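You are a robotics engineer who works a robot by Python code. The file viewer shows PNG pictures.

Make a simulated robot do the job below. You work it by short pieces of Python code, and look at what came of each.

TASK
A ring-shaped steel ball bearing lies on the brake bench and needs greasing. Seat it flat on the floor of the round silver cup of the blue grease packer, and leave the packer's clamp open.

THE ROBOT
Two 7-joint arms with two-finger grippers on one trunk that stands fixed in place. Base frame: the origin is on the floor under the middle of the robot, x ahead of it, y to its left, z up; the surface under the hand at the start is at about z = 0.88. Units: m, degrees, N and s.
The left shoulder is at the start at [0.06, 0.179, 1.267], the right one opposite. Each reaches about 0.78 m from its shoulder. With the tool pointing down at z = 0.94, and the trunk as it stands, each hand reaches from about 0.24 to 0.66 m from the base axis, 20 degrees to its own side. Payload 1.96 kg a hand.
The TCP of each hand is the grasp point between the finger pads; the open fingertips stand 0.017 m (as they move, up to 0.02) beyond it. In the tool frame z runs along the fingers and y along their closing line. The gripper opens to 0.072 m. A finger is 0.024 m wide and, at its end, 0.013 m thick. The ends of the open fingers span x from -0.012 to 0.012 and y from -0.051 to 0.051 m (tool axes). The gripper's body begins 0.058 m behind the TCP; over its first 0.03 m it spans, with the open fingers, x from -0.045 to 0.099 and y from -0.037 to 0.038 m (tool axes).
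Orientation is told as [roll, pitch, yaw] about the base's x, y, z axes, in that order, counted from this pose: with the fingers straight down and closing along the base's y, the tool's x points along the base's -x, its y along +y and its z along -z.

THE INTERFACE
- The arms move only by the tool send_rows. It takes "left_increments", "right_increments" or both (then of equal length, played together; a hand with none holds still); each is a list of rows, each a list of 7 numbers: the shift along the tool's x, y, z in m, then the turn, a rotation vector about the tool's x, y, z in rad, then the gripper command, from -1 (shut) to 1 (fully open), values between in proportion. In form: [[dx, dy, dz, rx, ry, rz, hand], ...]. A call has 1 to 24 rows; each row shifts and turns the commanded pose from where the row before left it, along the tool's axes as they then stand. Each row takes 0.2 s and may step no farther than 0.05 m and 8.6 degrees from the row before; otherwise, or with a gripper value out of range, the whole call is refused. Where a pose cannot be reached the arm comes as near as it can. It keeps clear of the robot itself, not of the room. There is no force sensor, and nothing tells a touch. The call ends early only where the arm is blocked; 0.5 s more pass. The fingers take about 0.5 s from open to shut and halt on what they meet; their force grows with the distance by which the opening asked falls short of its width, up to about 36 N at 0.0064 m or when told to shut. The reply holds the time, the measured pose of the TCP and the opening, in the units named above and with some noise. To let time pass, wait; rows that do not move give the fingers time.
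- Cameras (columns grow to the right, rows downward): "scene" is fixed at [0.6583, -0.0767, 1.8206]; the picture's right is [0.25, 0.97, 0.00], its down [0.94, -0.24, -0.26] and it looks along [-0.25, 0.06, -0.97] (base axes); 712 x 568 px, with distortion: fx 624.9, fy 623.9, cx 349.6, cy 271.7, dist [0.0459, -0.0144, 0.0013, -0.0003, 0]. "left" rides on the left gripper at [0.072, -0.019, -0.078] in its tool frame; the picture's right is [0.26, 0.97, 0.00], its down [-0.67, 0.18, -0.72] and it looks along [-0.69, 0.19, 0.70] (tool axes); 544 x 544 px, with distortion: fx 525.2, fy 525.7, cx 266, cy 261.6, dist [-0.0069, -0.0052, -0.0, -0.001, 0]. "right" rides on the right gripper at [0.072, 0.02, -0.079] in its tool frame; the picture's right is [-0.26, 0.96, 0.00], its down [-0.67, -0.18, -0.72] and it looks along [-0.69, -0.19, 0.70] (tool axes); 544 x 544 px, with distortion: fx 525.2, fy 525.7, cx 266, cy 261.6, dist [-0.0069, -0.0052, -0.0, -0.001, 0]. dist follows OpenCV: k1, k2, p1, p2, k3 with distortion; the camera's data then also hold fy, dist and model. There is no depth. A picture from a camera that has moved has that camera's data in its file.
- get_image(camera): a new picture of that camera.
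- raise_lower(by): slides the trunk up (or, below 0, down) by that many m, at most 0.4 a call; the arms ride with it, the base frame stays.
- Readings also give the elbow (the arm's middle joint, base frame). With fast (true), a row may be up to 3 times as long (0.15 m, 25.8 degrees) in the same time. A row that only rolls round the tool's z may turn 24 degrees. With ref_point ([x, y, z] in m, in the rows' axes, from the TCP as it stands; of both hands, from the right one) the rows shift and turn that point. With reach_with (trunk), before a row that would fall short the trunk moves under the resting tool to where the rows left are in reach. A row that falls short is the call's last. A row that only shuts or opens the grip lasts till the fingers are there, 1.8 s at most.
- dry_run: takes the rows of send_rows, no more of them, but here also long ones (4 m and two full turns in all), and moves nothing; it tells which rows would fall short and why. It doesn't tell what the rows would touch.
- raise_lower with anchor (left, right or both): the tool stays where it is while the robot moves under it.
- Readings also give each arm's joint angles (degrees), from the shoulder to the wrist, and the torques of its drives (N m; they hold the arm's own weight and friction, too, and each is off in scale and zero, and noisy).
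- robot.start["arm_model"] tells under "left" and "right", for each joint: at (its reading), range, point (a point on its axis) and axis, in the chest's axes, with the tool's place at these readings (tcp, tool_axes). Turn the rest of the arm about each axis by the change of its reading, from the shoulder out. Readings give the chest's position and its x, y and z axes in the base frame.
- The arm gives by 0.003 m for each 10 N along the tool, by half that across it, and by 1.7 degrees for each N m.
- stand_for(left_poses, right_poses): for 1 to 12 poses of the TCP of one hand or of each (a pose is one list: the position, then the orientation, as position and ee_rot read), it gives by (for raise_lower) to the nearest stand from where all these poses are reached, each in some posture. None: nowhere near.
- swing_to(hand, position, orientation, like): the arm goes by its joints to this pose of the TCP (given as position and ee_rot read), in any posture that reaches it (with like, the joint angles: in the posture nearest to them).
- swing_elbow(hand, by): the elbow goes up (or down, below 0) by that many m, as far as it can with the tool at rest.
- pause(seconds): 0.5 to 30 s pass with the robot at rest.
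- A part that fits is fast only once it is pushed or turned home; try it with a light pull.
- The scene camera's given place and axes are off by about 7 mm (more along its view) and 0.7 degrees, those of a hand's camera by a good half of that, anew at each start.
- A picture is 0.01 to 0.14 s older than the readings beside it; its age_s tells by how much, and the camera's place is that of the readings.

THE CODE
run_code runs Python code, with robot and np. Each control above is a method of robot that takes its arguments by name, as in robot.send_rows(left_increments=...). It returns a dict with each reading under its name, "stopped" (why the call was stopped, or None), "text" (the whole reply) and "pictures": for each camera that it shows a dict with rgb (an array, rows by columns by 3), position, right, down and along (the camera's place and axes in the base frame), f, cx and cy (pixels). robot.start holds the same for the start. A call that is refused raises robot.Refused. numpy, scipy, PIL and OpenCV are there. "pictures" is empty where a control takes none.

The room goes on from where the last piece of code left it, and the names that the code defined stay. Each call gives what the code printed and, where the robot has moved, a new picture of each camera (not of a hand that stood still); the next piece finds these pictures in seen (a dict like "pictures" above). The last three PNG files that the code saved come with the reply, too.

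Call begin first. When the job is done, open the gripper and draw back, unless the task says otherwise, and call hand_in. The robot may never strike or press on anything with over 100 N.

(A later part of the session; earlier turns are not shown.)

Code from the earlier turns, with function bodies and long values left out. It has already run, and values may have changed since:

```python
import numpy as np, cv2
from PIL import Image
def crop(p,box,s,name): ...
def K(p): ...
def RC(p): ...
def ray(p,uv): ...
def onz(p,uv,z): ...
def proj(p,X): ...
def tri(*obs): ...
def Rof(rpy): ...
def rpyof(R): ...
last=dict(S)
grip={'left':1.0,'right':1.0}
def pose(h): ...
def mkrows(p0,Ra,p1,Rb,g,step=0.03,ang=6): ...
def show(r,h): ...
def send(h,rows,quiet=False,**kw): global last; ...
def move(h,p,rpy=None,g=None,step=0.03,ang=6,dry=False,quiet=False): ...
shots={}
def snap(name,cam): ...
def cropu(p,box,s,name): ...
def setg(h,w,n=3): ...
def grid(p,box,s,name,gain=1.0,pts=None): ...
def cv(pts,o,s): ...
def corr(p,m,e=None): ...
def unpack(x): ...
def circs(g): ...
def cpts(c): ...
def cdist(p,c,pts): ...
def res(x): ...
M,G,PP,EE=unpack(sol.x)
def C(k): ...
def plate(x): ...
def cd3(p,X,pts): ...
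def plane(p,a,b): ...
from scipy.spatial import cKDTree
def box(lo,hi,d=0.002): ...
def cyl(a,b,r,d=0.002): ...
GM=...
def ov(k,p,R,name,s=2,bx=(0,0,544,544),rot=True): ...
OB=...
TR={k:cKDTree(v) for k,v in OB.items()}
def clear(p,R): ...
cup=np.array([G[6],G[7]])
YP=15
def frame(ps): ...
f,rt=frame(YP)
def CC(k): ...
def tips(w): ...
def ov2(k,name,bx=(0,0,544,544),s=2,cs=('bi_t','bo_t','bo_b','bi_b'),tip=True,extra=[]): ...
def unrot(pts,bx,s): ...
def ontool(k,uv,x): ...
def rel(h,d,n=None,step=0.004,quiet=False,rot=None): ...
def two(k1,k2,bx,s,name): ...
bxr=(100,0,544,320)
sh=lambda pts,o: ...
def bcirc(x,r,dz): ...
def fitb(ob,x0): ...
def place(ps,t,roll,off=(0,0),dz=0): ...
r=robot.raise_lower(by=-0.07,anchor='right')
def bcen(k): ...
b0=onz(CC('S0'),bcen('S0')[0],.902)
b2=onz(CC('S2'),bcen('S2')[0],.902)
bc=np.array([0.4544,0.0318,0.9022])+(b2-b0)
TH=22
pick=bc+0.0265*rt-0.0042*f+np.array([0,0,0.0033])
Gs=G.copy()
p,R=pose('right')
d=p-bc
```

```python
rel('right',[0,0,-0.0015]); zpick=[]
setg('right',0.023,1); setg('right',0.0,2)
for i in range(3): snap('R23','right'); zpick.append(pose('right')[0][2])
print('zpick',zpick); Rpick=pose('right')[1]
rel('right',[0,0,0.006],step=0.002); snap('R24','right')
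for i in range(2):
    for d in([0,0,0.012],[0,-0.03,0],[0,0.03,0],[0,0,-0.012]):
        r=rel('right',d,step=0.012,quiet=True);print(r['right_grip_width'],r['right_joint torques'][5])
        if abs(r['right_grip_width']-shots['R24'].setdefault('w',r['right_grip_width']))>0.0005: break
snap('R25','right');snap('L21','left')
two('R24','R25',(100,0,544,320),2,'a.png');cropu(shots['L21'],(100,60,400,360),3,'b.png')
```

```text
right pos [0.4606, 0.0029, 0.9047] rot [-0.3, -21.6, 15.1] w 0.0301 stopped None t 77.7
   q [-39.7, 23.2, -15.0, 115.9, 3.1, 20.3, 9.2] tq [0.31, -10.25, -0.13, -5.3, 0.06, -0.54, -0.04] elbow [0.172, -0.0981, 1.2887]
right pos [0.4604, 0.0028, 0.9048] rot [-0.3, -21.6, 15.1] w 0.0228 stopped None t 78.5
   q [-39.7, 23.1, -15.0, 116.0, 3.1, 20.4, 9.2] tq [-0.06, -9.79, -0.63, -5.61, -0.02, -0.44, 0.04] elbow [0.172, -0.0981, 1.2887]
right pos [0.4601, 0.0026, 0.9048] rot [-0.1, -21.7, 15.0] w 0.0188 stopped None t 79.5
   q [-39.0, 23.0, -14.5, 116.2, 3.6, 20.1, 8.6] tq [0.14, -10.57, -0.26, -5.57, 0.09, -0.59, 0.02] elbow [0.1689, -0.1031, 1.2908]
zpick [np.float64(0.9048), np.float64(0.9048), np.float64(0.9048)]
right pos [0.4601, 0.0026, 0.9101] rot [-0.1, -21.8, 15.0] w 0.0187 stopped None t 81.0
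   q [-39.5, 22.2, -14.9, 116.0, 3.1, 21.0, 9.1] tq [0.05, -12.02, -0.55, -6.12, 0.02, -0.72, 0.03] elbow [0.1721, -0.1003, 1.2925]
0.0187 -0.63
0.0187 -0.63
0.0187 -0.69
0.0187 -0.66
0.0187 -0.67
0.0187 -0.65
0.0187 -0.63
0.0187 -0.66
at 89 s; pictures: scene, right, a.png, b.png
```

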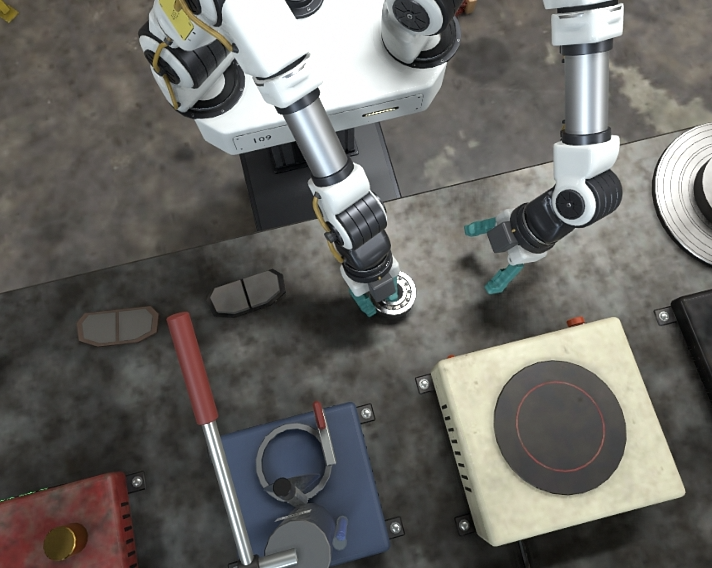

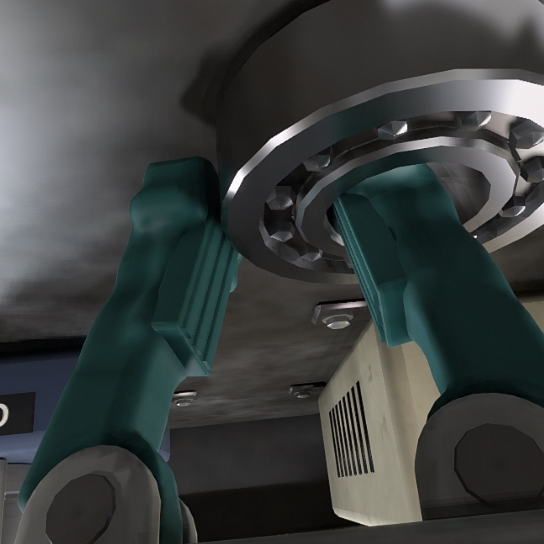

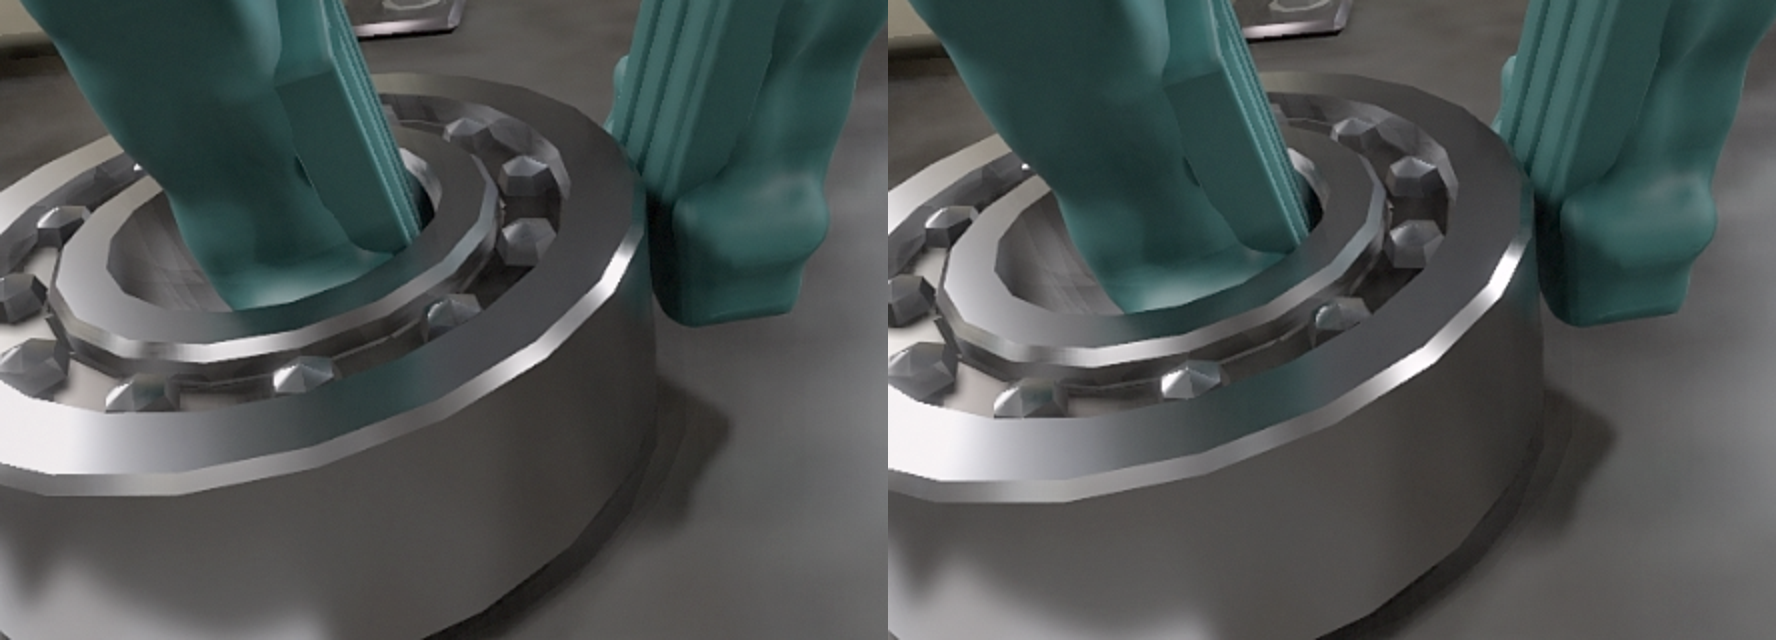

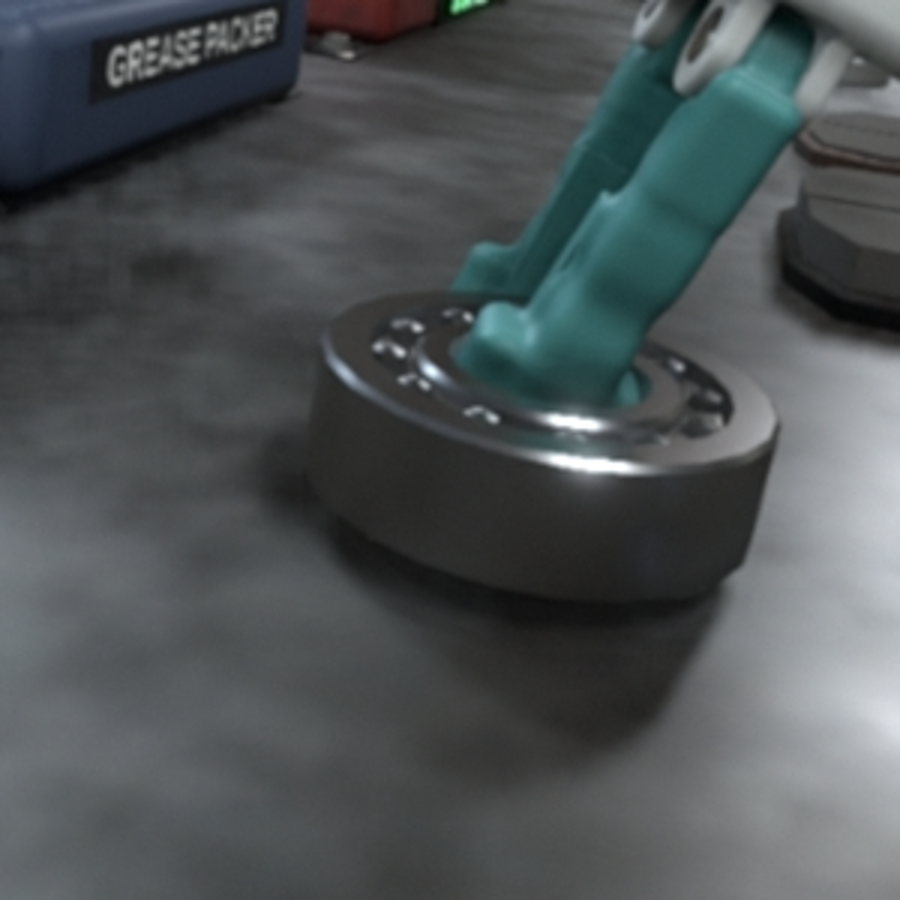

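```python
ob=[('R25',0.0162,0,unrot(sh([(995,270),(1000,235),(1025,203),(1050,188),(1025,298),(1080,315),(1150,313),(1220,293),(1275,265),(1310,235),(1323,205),(1312,175),(1295,160)],888),bxr,2)),
('R25',0.0358,-0.001,unrot(sh([(940,500),(1065,502),(1205,476),(1325,432),(1425,372),(1495,305),(1530,240),(1533,190)],888),bxr,2)),
('R25',0.0348,0,unrot(sh([(1270,73),(1330,75),(1400,87),(1455,110),(1500,145)],888),bxr,2)),
('R25',0.0358,-0.0205,unrot(sh([(1515,490),(1465,550),(1370,615),(1320,637)],888),bxr,2))]
xb,nb=fitb(ob,[.457,.029,.908,0,0])
p,R=shots['R25']['tcp'],shots['R25']['R']
print(p,rpyof(R))
bT=R.T@(xb[:3]-p); nT=R.T@nb; print('in tool',bT,nT,'world rel',(xb[:3]-p)@f,(xb[:3]-p)@rt,(xb[:3]-p)[2],'by heights',0.9020-0.9048)
# take the height from the pick on the bench
bT=bT+nT*((0.9020-0.9048)-(xb[:3]-p)[2])*0.7
GM['bear']=cyl(bT,bT-0.0213*nT,.0358)
tipT=[np.array([.0105,-.0125,.0185]),np.array([.0105,-.0235,.0195])]
for ps in(-10,-14):
  for t in(25,27):
    for roll in(0,4,6):
        pp,Rr,g1,g2=place(ps,t,roll,(-0.001,0));print(ps,t,roll,pp,rpyof(Rr).round(1),'edge %.1f centre %.1f'%(g1*1e3,g2*1e3),{k:v[0] for k,v in clear(pp,Rr).items()})
```

```text
[0.4567 0.0275 0.9102] normal [-0.0272 -0.0172  0.9995] tilt fwd,right deg -1.7611217780255204 0.5483621894059256 rms 1.6702371240861744
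[0.4609 0.0012 0.9114] [ -0.1 -21.8  15. ]
in tool [-0.002   0.0265  0.0021] [-0.3426 -0.0112 -0.9394] world rel 0.0026986999094604385 -0.026480204276387895 -0.0012288920421296146 by heights -0.0028000000000000247
-10 25 0 [ 0.6513 -0.1951  0.9671] [  0. -25. -10.] edge 9.4 centre 12.5 {'plate': 8, 'arm': 15, 'tab': 26, 'bar': 19, 'post': 25, 'lever': 9, 'base': 9}
-10 25 4 [ 0.6516 -0.1934  0.9654] [ -4.4 -24.9  -8.1] edge 5.3 centre 9.0 {'plate': 8, 'arm': 14, 'tab': 20, 'bar': 24, 'post': 24, 'lever': 17, 'base': 5}
-10 25 6 [ 0.6517 -0.1925  0.9648] [ -6.6 -24.9  -7.2] edge 3.0 centre 7.5 {'plate': 7, 'arm': 13, 'tab': 17, 'bar': 22, 'post': 24, 'lever': 22, 'base': 3}
-10 27 0 [ 0.6505 -0.1949  0.9672] [ -0. -27. -10.] edge 8.4 centre 12.7 {'plate': 11, 'arm': 14, 'tab': 25, 'bar': 19, 'post': 25, 'lever': 14, 'base': 8}
-10 27 4 [ 0.6507 -0.1933  0.9655] [ -4.5 -26.9  -8. ] edge 4.4 centre 9.2 {'plate': 11, 'arm': 17, 'tab': 20, 'bar': 23, 'post': 24, 'lever': 22, 'base': 5}
-10 27 6 [ 0.6509 -0.1924  0.9649] [ -6.7 -26.8  -7. ] edge 2.3 centre 7.7 {'plate': 10, 'arm': 16, 'tab': 17, 'bar': 21, 'post': 23, 'lever': 26, 'base': 3}
-14 25 0 [ 0.6495 -0.1944  0.9671] [ -0. -25. -14.] edge 9.4 centre 12.5 {'plate': 9, 'arm': 15, 'tab': 23, 'bar': 19, 'post': 25, 'lever': 13, 'base': 9}
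-14 25 4 [ 0.6499 -0.1927  0.9654] [ -4.4 -24.9 -12.1] edge 5.3 centre 9.0 {'plate': 8, 'arm': 14, 'tab': 17, 'bar': 22, 'post': 24, 'lever': 21, 'base': 5}
-14 25 6 [ 0.6501 -0.1918  0.9648] [ -6.6 -24.9 -11.2] edge 3.0 centre 7.5 {'plate': 7, 'arm': 13, 'tab': 14, 'bar': 19, 'post': 24, 'lever': 26, 'base': 3}
-14 27 0 [ 0.6487 -0.1942  0.9672] [ -0. -27. -14.] edge 8.4 centre 12.7 {'plate': 12, 'arm': 14, 'tab': 22, 'bar': 19, 'post': 25, 'lever': 18, 'base': 8}
-14 27 4 [ 0.6491 -0.1925  0.9655] [ -4.5 -26.9 -12. ] edge 4.4 centre 9.2 {'plate': 11, 'arm': 17, 'tab': 16, 'bar': 21, 'post': 24, 'lever': 26, 'base': 5}
-14 27 6 [ 0.6493 -0.1917  0.9649] [ -6.7 -26.8 -11. ] edge 2.3 centre 7.7 {'plate': 10, 'arm': 16, 'tab': 13, 'bar': 18, 'post': 23, 'lever': 30, 'base': 2}
at 89 s; pictures: none, as the robot has not moved
```

```python
def hold_ok(): 
    w=last['right_grip_width']; assert abs(w-0.0187)<0.0006,w
def top(ps,t,roll,off,marg=0.005):
    pp,Rr,g1,g2=place(ps,t,roll,off);pp=pp+[0,0,(G[8]-G[9])+marg-g1];return pp,Rr
for ps,t,roll in((-12,27,7),(-14,27,6),(-16,27,5),(-14,28,6),(-16,26,6)):
    for ox in(-0.06,-0.03,-0.003):
        pp,Rr=top(ps,t,roll,(ox,-0.002));print(ps,t,roll,ox,pp,{k:v[0] for k,v in clear(pp,Rr).items()})
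move('right',[0.475,-0.04,0.925],[0,-22,8],step=0.01,ang=2);hold_ok()
move('right',[0.505,-0.12,0.94],[0,-23,-3],step=0.012,ang=2);hold_ok()
move('right',[0.53,-0.185,0.965],[-2,-25,-10],step=0.012,ang=2);hold_ok()
snap('R26','right'); two('R25','R26',(100,0,544,320),2,'a.png')
```

```text
-12 27 7 -0.06 [ 0.5912 -0.1936  0.9821] {'plate': 1000, 'arm': 1000, 'tab': 20, 'bar': 12, 'post': 11, 'lever': 36, 'base': 20}
-12 27 7 -0.03 [ 0.6212 -0.1936  0.9821] {'plate': 24, 'arm': 28, 'tab': 20, 'bar': 12, 'post': 10, 'lever': 26, 'base': 19}
-12 27 7 -0.003 [ 0.6482 -0.1936  0.9821] {'plate': 6, 'arm': 3, 'tab': 20, 'bar': 12, 'post': 23, 'lever': 18, 'base': 19}
-14 27 6 -0.06 [ 0.5903 -0.1937  0.9813] {'plate': 1000, 'arm': 1000, 'tab': 20, 'bar': 13, 'post': 11, 'lever': 37, 'base': 20}
-14 27 6 -0.03 [ 0.6203 -0.1937  0.9813] {'plate': 24, 'arm': 28, 'tab': 20, 'bar': 12, 'post': 11, 'lever': 27, 'base': 19}
-14 27 6 -0.003 [ 0.6473 -0.1937  0.9813] {'plate': 6, 'arm': 3, 'tab': 19, 'bar': 12, 'post': 24, 'lever': 19, 'base': 19}
-16 27 5 -0.06 [ 0.5894 -0.1937  0.9805] {'plate': 1000, 'arm': 1000, 'tab': 20, 'bar': 13, 'post': 11, 'lever': 37, 'base': 20}
-16 27 5 -0.03 [ 0.6194 -0.1937  0.9805] {'plate': 24, 'arm': 28, 'tab': 20, 'bar': 12, 'post': 11, 'lever': 27, 'base': 19}
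-16 27 5 -0.003 [ 0.6464 -0.1937  0.9805] {'plate': 7, 'arm': 4, 'tab': 18, 'bar': 12, 'post': 24, 'lever': 19, 'base': 19}
-14 28 6 -0.06 [ 0.5899 -0.1936  0.9817] {'plate': 1000, 'arm': 1000, 'tab': 20, 'bar': 12, 'post': 11, 'lever': 39, 'base': 20}
-14 28 6 -0.03 [ 0.6199 -0.1936  0.9817] {'plate': 24, 'arm': 28, 'tab': 20, 'bar': 12, 'post': 11, 'lever': 29, 'base': 19}
-14 28 6 -0.003 [ 0.6469 -0.1936  0.9817] {'plate': 5, 'arm': 3, 'tab': 19, 'bar': 12, 'post': 23, 'lever': 21, 'base': 19}
-16 26 6 -0.06 [ 0.59   -0.1934  0.9809] {'plate': 1000, 'arm': 1000, 'tab': 21, 'bar': 13, 'post': 11, 'lever': 36, 'base': 19}
-16 26 6 -0.03 [ 0.62   -0.1934  0.9809] {'plate': 24, 'arm': 27, 'tab': 21, 'bar': 13, 'post': 11, 'lever': 26, 'base': 19}
-16 26 6 -0.003 [ 0.647  -0.1934  0.9809] {'plate': 7, 'arm': 5, 'tab': 18, 'bar': 13, 'post': 24, 'lever': 19, 'base': 19}
right pos [0.4748, -0.0404, 0.9253] rot [0.1, -22.1, 8.2] w 0.0187 stopped None t 89.9
   q [-35.9, 19.9, -17.1, 116.4, 2.7, 22.8, 10.5] tq [-0.35, -11.55, -0.68, -6.33, -0.07, -0.71, 0.03] elbow [0.1662, -0.1142, 1.2984]
right pos [0.5051, -0.1184, 0.9417] rot [-0.3, -23.0, -2.7] w 0.0187 stopped None t 91.9
   q [-28.3, 19.9, -20.8, 113.6, 4.1, 25.2, 9.4] tq [-0.21, -11.55, -1.08, -6.55, 0.0, -0.74, 0.07] elbow [0.1731, -0.1349, 1.3023]
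right pos [0.5273, -0.1855, 0.9626] rot [-2.2, -25.0, -10.0] w 0.0187 stopped None t 93.9
   q [-26.0, 21.0, -27.6, 108.8, 5.1, 28.1, 8.5] tq [-0.11, -11.72, -1.55, -6.55, -0.03, -0.81, 0.06] elbow [0.1811, -0.1388, 1.2963]
at 94 s; pictures: scene, right, a.png
```

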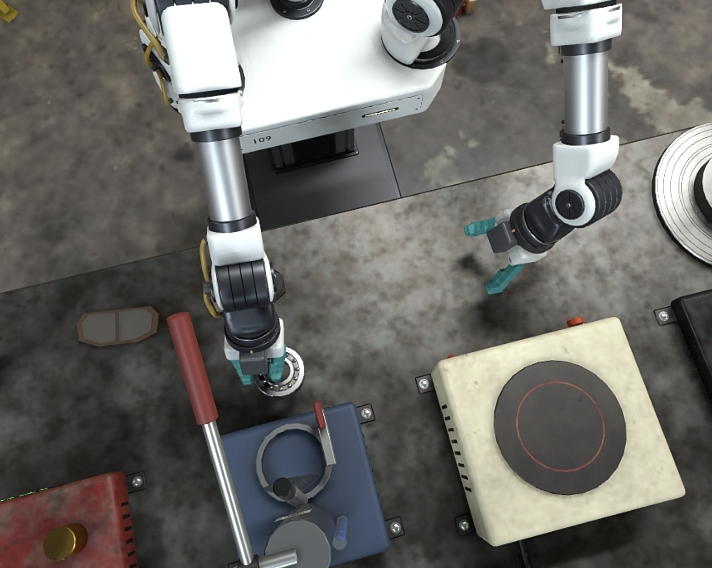

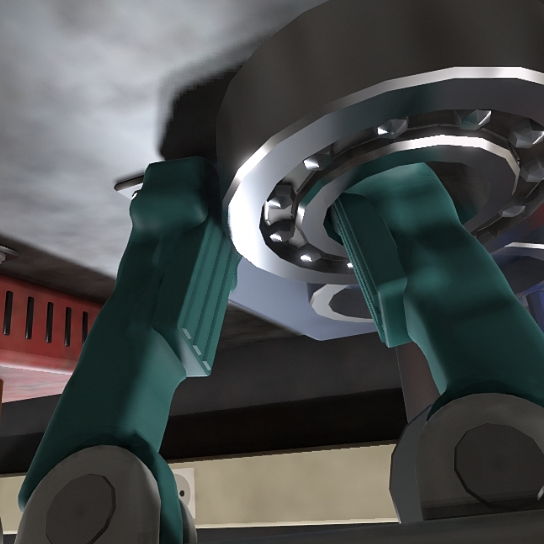

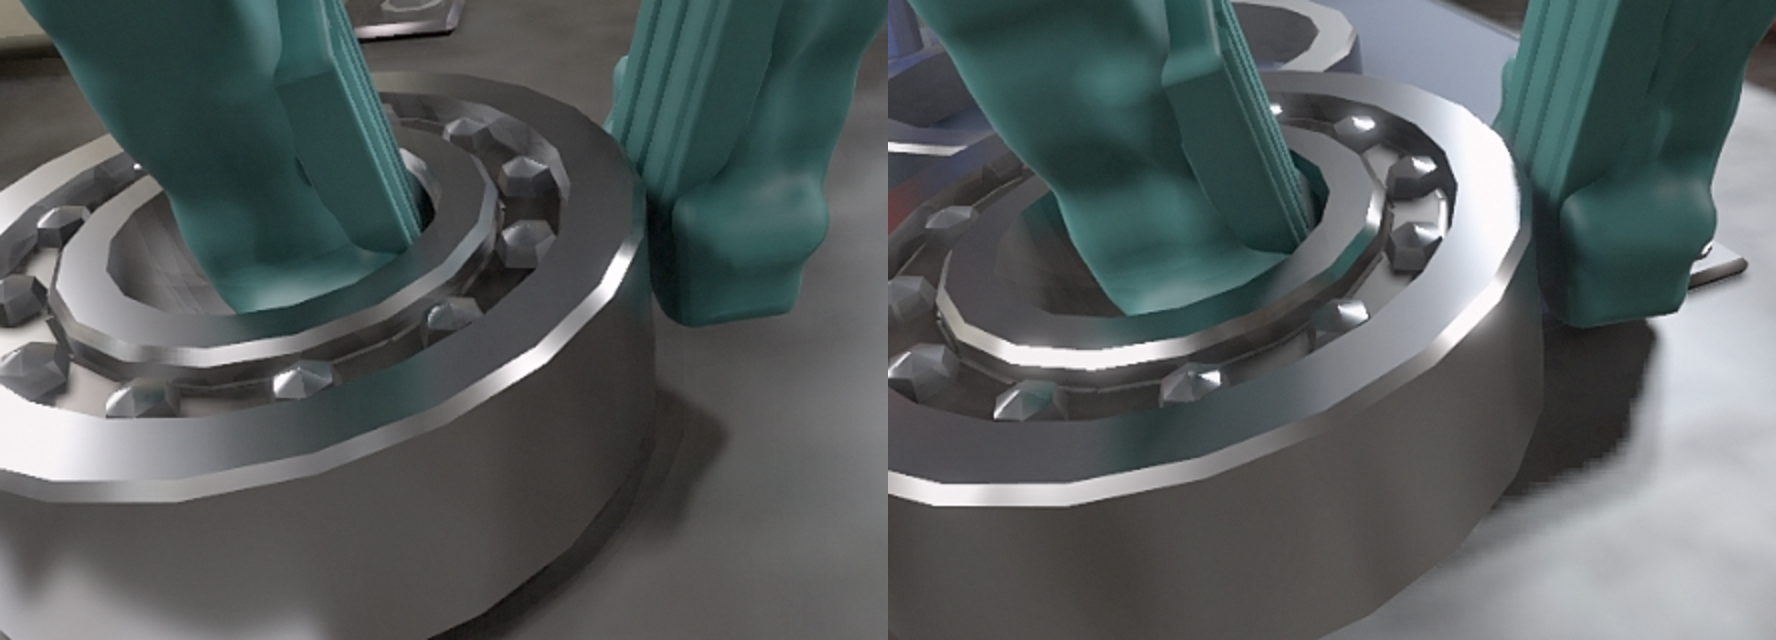

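```python
print('hinge low edge',tri((CC('R11'),(254,337)),(CC('R10'),(271,373)),(CC('R1'),(208,433)),(CC('R9'),(224,438))))
move('left',[0.47,0.08,0.99],[0,-25,-72],quiet=True)
move('left',[0.51,0.01,0.995],[0,-22,-66],dry=True)
move('left',[0.51,0.01,0.995],[0,-22,-66])
pp,Rr=top(-14,25,5,(-0.10,-0.003));print(pp,rpyof(Rr))
move('right',pp,Rr,step=0.008,ang=1.5);hold_ok()
snap('R27','right');snap('L22','left')
def ovb(k,name,bx,s,gain=1.4):
    c=CC(k);cc=circs(G);p,R=pose('right')
    pts=[(proj(c,cpts(cc[n])),(255,0,0)) for n in('ci_t',)]+[(proj(c,GM['bear'][1]@R.T+p),(0,255,255))]
    im=grid(shots[k],bx,s,None,gain,pts); Image.fromarray(im[::-1,::-1] if k[0]!='S' else im).save(name)
ovb('L22','a.png',(80,130,440,450),3)
```

```text
hinge low edge (array([ 0.711 , -0.1705,  0.9709]), [0.0008, 0.0002, 0.001, 0.0001])
every row is in reach
left pos [0.5092, 0.0082, 0.9953] rot [-0.1, -21.9, -66.2] w 0.0722 stopped None t 96.7
   q [12.5, 26.9, 33.6, 94.7, 2.8, 47.9, -51.5] tq [-0.16, -10.75, 2.36, -6.03, 0.33, -0.26, 0.04] elbow [0.2075, 0.1919, 1.2814]
[ 0.551  -0.1953  0.9797] [ -5.5139 -24.8984 -11.6727]
right pos [0.5516, -0.1957, 0.9809] rot [-5.7, -24.7, -11.8] w 0.0187 stopped None t 98.0
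   q [-27.9, 25.2, -30.8, 100.2, 1.9, 34.8, 13.9] tq [0.15, -12.52, -1.89, -7.05, -0.12, -0.8, 0.05] elbow [0.1949, -0.1303, 1.2847]
at 98 s; pictures: scene, right, left, a.png
```

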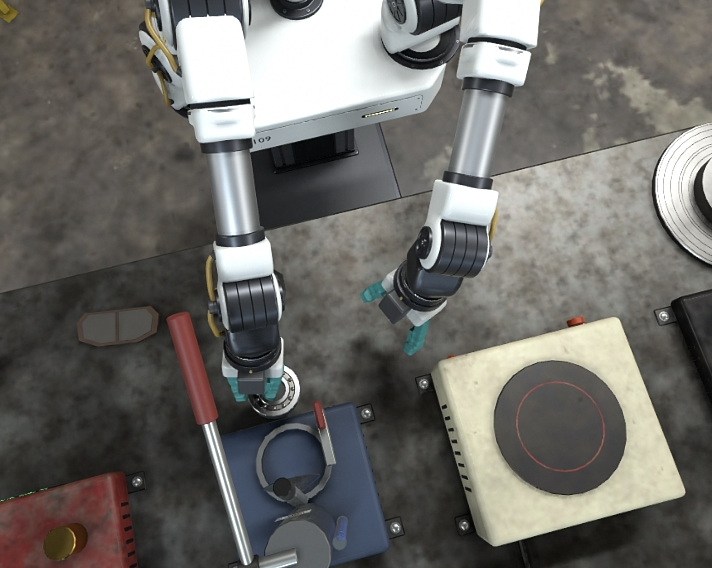

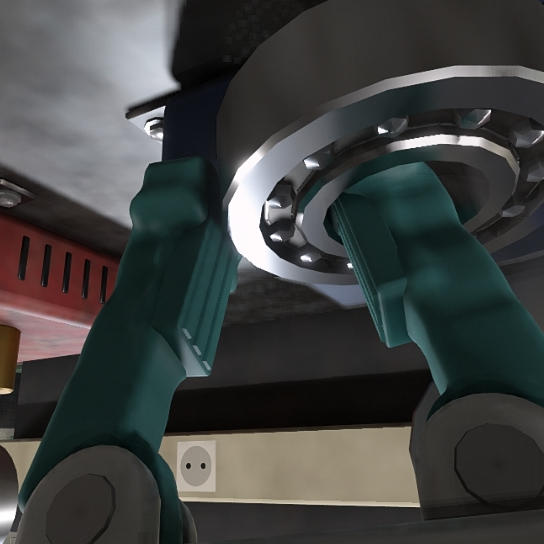

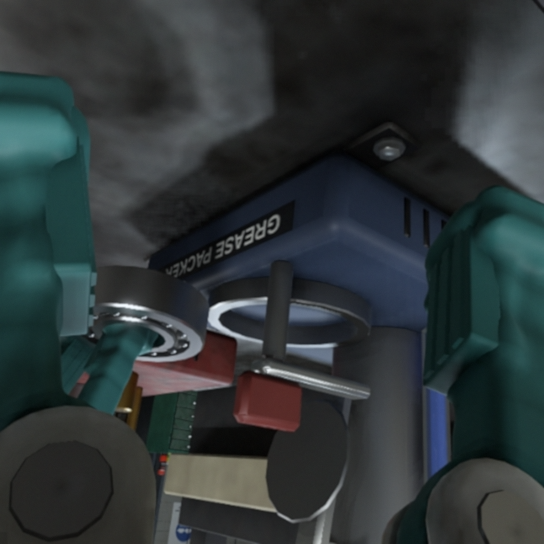

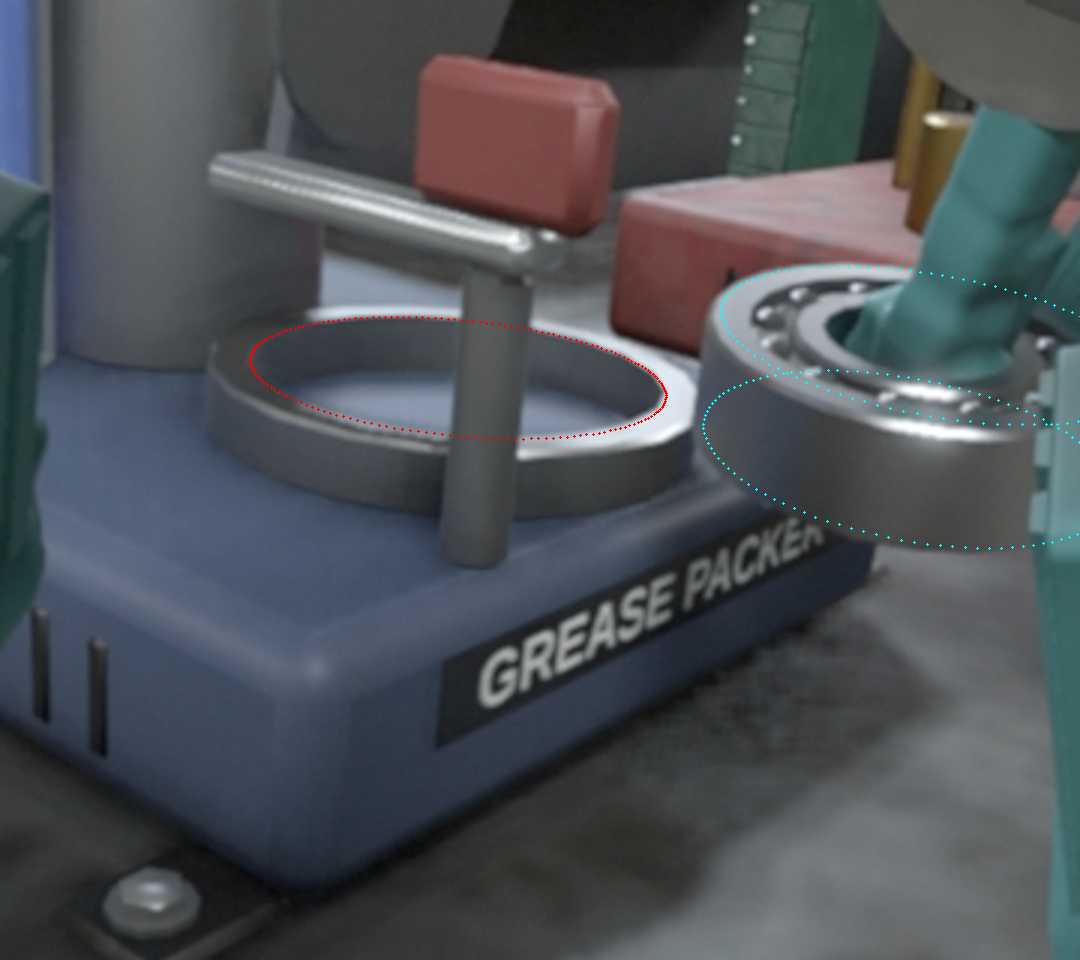

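```python
OB['arm']=cyl([.716,-.169,.975],[.681,-.168,1.134],.0105)[0];TR['arm']=cKDTree(OB['arm'])
def fore():
    p,R=pose('right');w=p-0.188*R[:,2];e=np.array(last['right_elbow']);P=np.array([w+(e-w)*s for s in np.linspace(0,1,40)])
    return round(TR['lever'].query(P)[0].min()*1000)
pp,Rr=top(-14,25,5,(-0.07,-0.003));move('right',pp,Rr,step=0.008,ang=1.5);hold_ok();print('forearm axis to lever',fore())
pp,Rr=top(-14,25,5,(-0.04,-0.003));move('right',pp,Rr,step=0.006,ang=1.5);hold_ok();print('forearm axis to lever',fore(),clear(*pose('right')))
snap('R28','right');snap('L23','left');snap('S3','scene')
ovb('L23','a.png',(80,200,440,544),3);ovb('S3','b.png',(150,280,400,540),4,1.2)
```

```text
right pos [0.5822, -0.1948, 0.9785] rot [-5.3, -25.2, -11.7] w 0.0187 stopped None t 99.5
   q [-24.0, 30.5, -28.3, 92.2, 4.9, 36.9, 11.6] tq [0.6, -13.35, -2.0, -7.41, -0.07, -0.77, 0.02] elbow [0.2156, -0.1262, 1.2697]
forearm axis to lever 86
right pos [0.6094, -0.1952, 0.981] rot [-5.4, -24.9, -11.8] w 0.0187 stopped None t 101.5
   q [-21.0, 36.2, -26.8, 82.7, 6.6, 41.0, 10.8] tq [-0.01, -14.99, -2.62, -7.22, -0.15, -0.8, 0.03] elbow [0.239, -0.1282, 1.2533]
forearm axis to lever 75 {'plate': (35, 'bear'), 'arm': (49, 'bear'), 'tab': (20, 'bear'), 'bar': (13, 'bear'), 'post': (10, 'bear'), 'lever': (23, 'ball'), 'base': (20, 'bear')}
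at 102 s; pictures: scene, right, a.png, b.png
```

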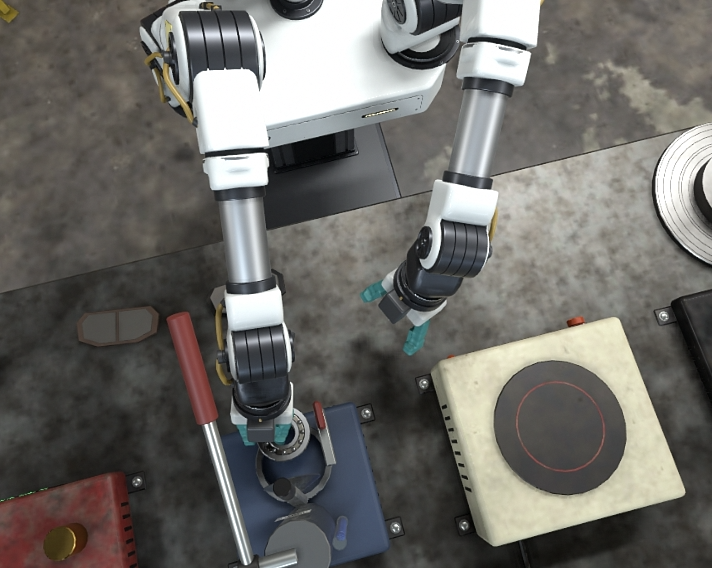

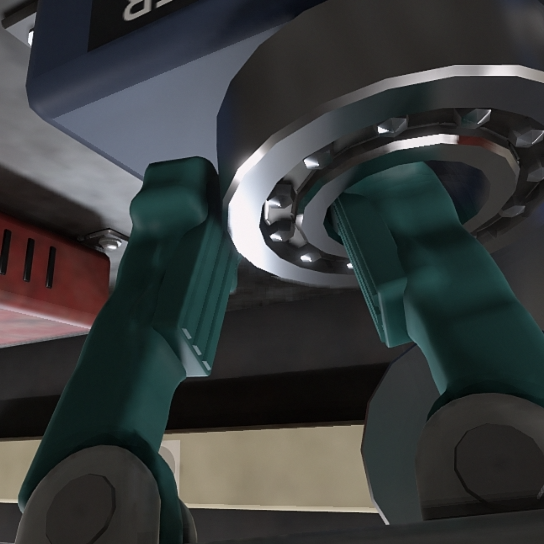

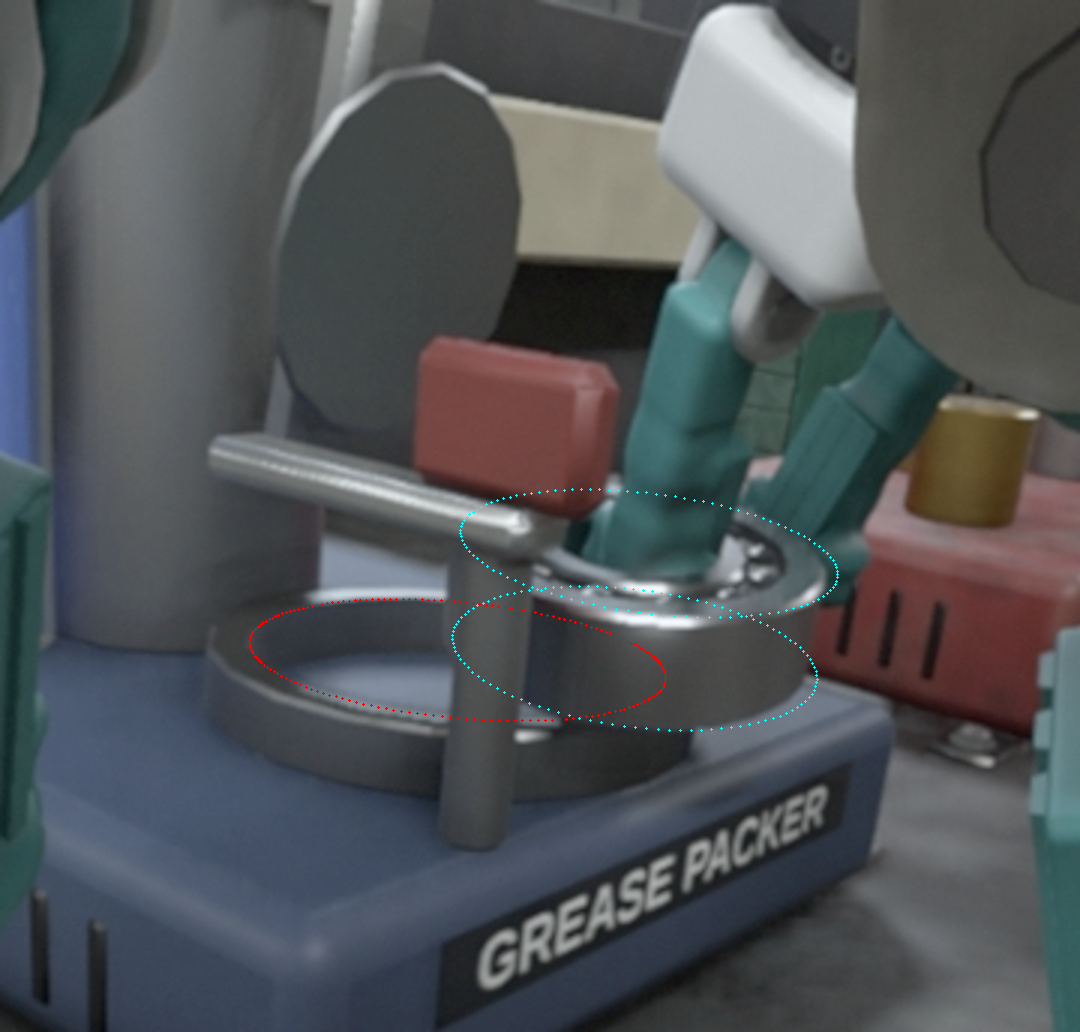

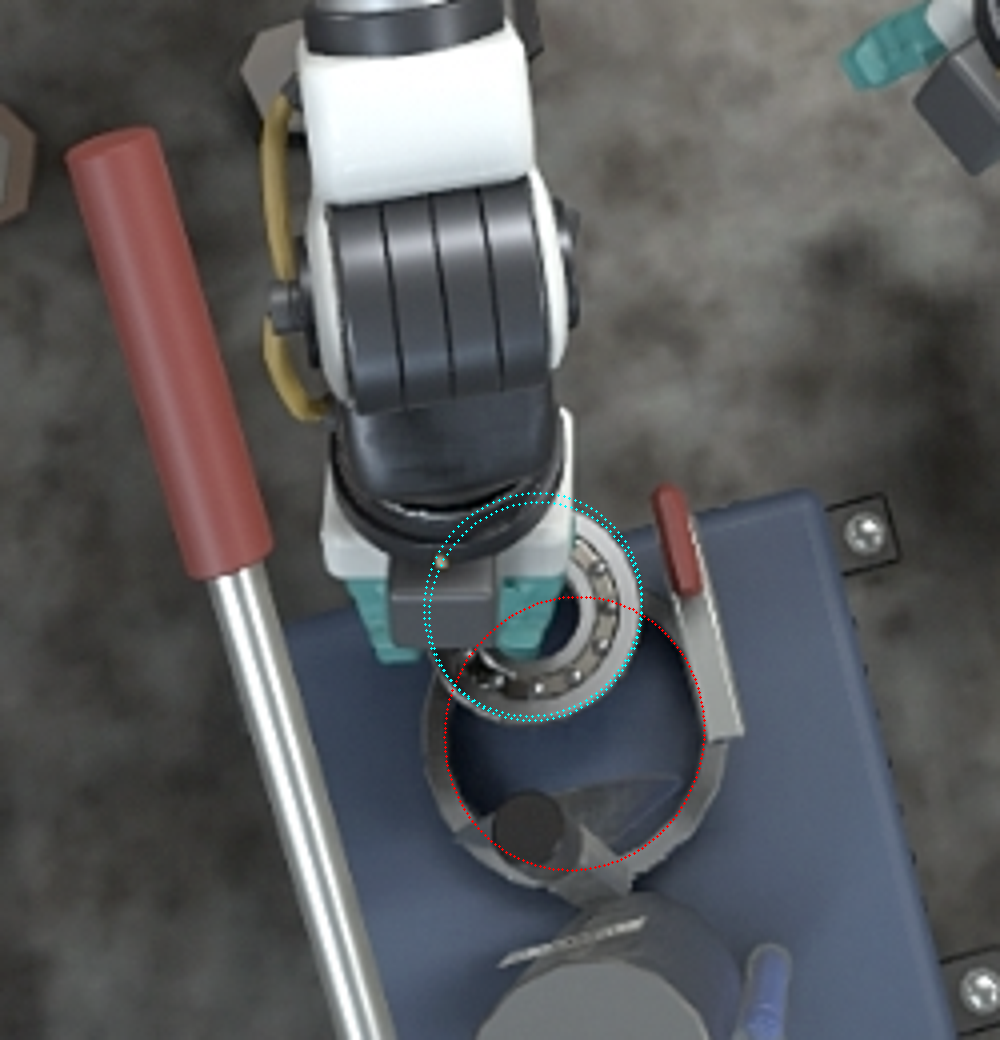

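```python
pp,Rr=top(-14,26,5,(-0.016,-0.001),0.0045);move('right',pp,Rr,step=0.005,ang=1.5);hold_ok()
pp,Rr=top(-14,26,5,(-0.005,0.0),0.003);move('right',pp,Rr,step=0.003,ang=1.5);hold_ok();print('forearm axis to lever',fore(),clear(*pose('right')))
def bstate():
    p,R=pose('right');B=GM['bear'][1]@R.T+p;c=p+R@(bT-0.0213*nT)
    print('bottom centre off mm',((c[:2]-cup)*1e3).round(1),'centre gap %.1f edge gap %.1f finger over rim %.1f'%((c[2]-G[9])*1e3,(B[:,2].min()-G[9])*1e3,(min((p+R@q)[2] for q in tipT)-G[8])*1e3),'max radial %.1f'%(np.linalg.norm(B[:,:2]-cup,axis=1).max()*1e3))
bstate()
snap('R29','right');snap('L24','left');snap('S4','scene')
ovb('L24','a.png',(80,200,440,544),3);ovb('S4','b.png',(220,390,370,540),7,1.2)
```

```text
right pos [0.6355, -0.1919, 0.9769] rot [-5.5, -25.7, -11.7] w 0.0187 stopped None t 103.2
   q [-19.1, 41.3, -25.9, 74.9, 7.6, 42.7, 11.2] tq [-0.13, -15.42, -2.16, -7.7, -0.08, -0.81, 0.0] elbow [0.2575, -0.1258, 1.2376]
right pos [0.6454, -0.1943, 0.9794] rot [-5.5, -25.9, -11.8] w 0.0187 stopped None t 104.3
   q [-18.0, 43.4, -25.5, 70.9, 8.0, 44.5, 11.1] tq [-0.22, -16.43, -2.32, -7.14, -0.14, -0.88, 0.01] elbow [0.2624, -0.1262, 1.2293]
forearm axis to lever 68 {'plate': (8, 'bear'), 'arm': (14, 'bear'), 'tab': (20, 'body'), 'bar': (13, 'bear'), 'post': (23, 'bear'), 'lever': (16, 'ball'), 'base': (18, 'bear')}
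bottom centre off mm [-5.1 -2.1] centre gap 22.6 edge gap 18.1 finger over rim 14.3 max radial 42.6
at 104 s; pictures: scene, right, a.png, b.png
```

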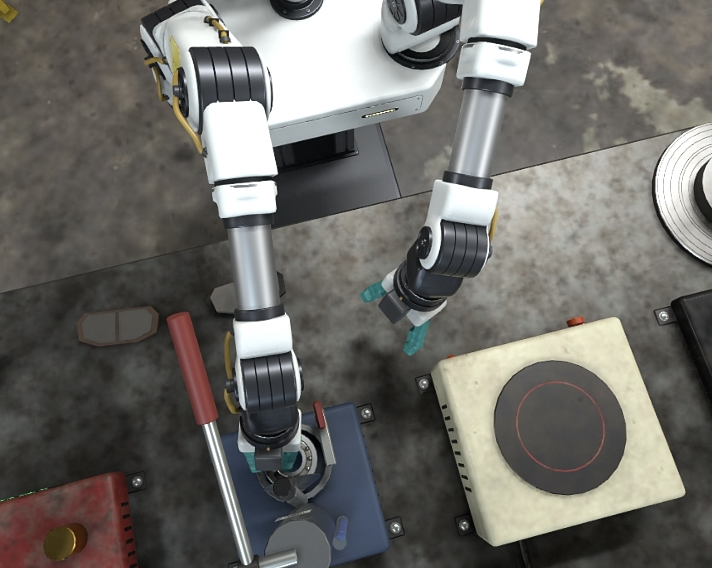

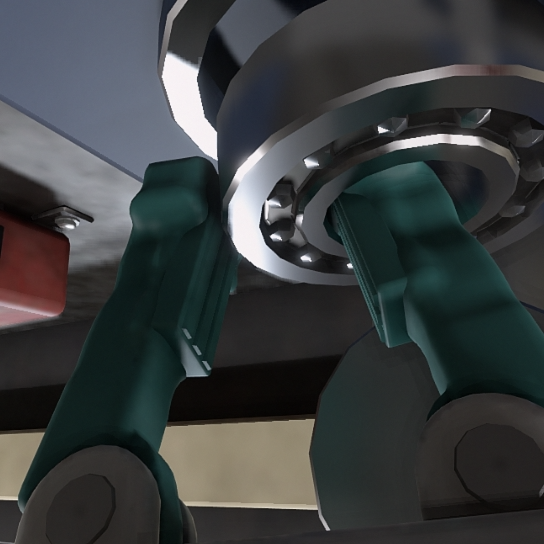

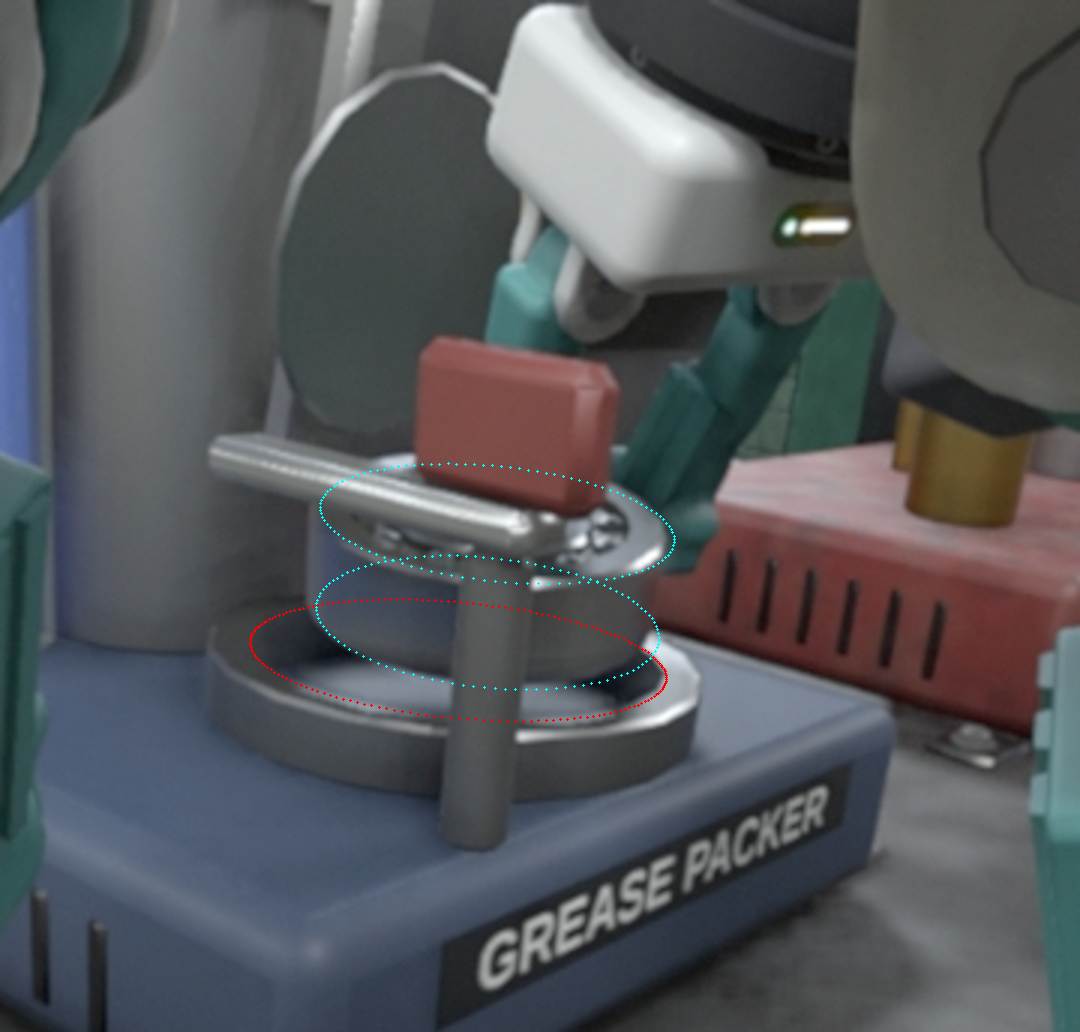

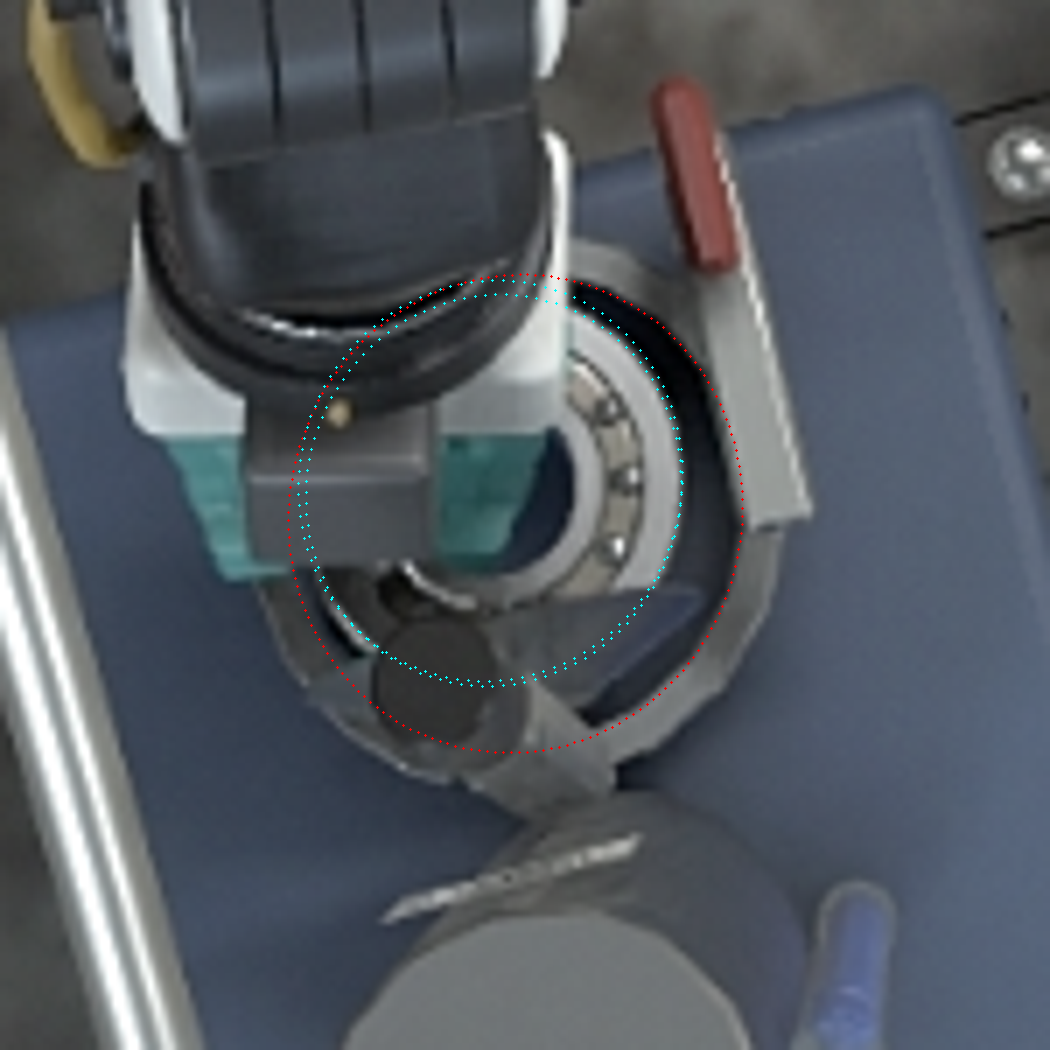

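```python
ff,rr=frame(-14)
rel('right',[0.001,0.002,-0.005],step=0.002);hold_ok();bstate()
rel('right',[0.0005,0.001,-0.005],step=0.002,rot=-np.radians(2.5)*ff);hold_ok();bstate();print(clear(*pose('right')))
snap('R30','right');snap('L25','left');snap('S5','scene')
ovb('L25','a.png',(180,240,400,460),5);ovb('S5','b.png',(220,390,370,540),7,1.2)
cc=circs(G);c=CC('R30');im=grid(shots['R30'],(60,0,360,300),4,None,1.5,[(proj(c,cpts(cc[n])),(255,0,0)) for n in('ci_t','co_t')]);Image.fromarray(im[::-1,::-1]).save('c.png')
```

```text
right pos [0.646, -0.1912, 0.9745] rot [-5.5, -25.9, -11.8] w 0.0187 stopped None t 105.4
   q [-18.1, 44.0, -25.4, 70.8, 8.0, 44.0, 11.4] tq [0.11, -16.45, -2.7, -7.42, -0.13, -0.74, 0.04] elbow [0.2623, -0.1254, 1.2242]
bottom centre off mm [-4.5  1. ] centre gap 17.7 edge gap 13.2 finger over rim 9.4 max radial 42.5
right pos [0.6474, -0.1894, 0.9704] rot [-8.6, -25.7, -10.3] w 0.0187 stopped None t 106.5
   q [-19.8, 45.5, -26.9, 69.9, 6.0, 44.6, 13.0] tq [0.52, -15.83, -2.61, -7.57, -0.09, -0.72, -0.01] elbow [0.266, -0.1208, 1.2191]
bottom centre off mm [-3.5  1.6] centre gap 12.5 edge gap 6.7 finger over rim 6.0 max radial 42.2
{'plate': (10, 'front'), 'arm': (15, 'bear'), 'tab': (11, 'body'), 'bar': (20, 'body'), 'post': (21, 'bear'), 'lever': (30, 'ball'), 'base': (7, 'bear')}
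at 107 s; pictures: scene, right, a.png, b.png, c.png
```

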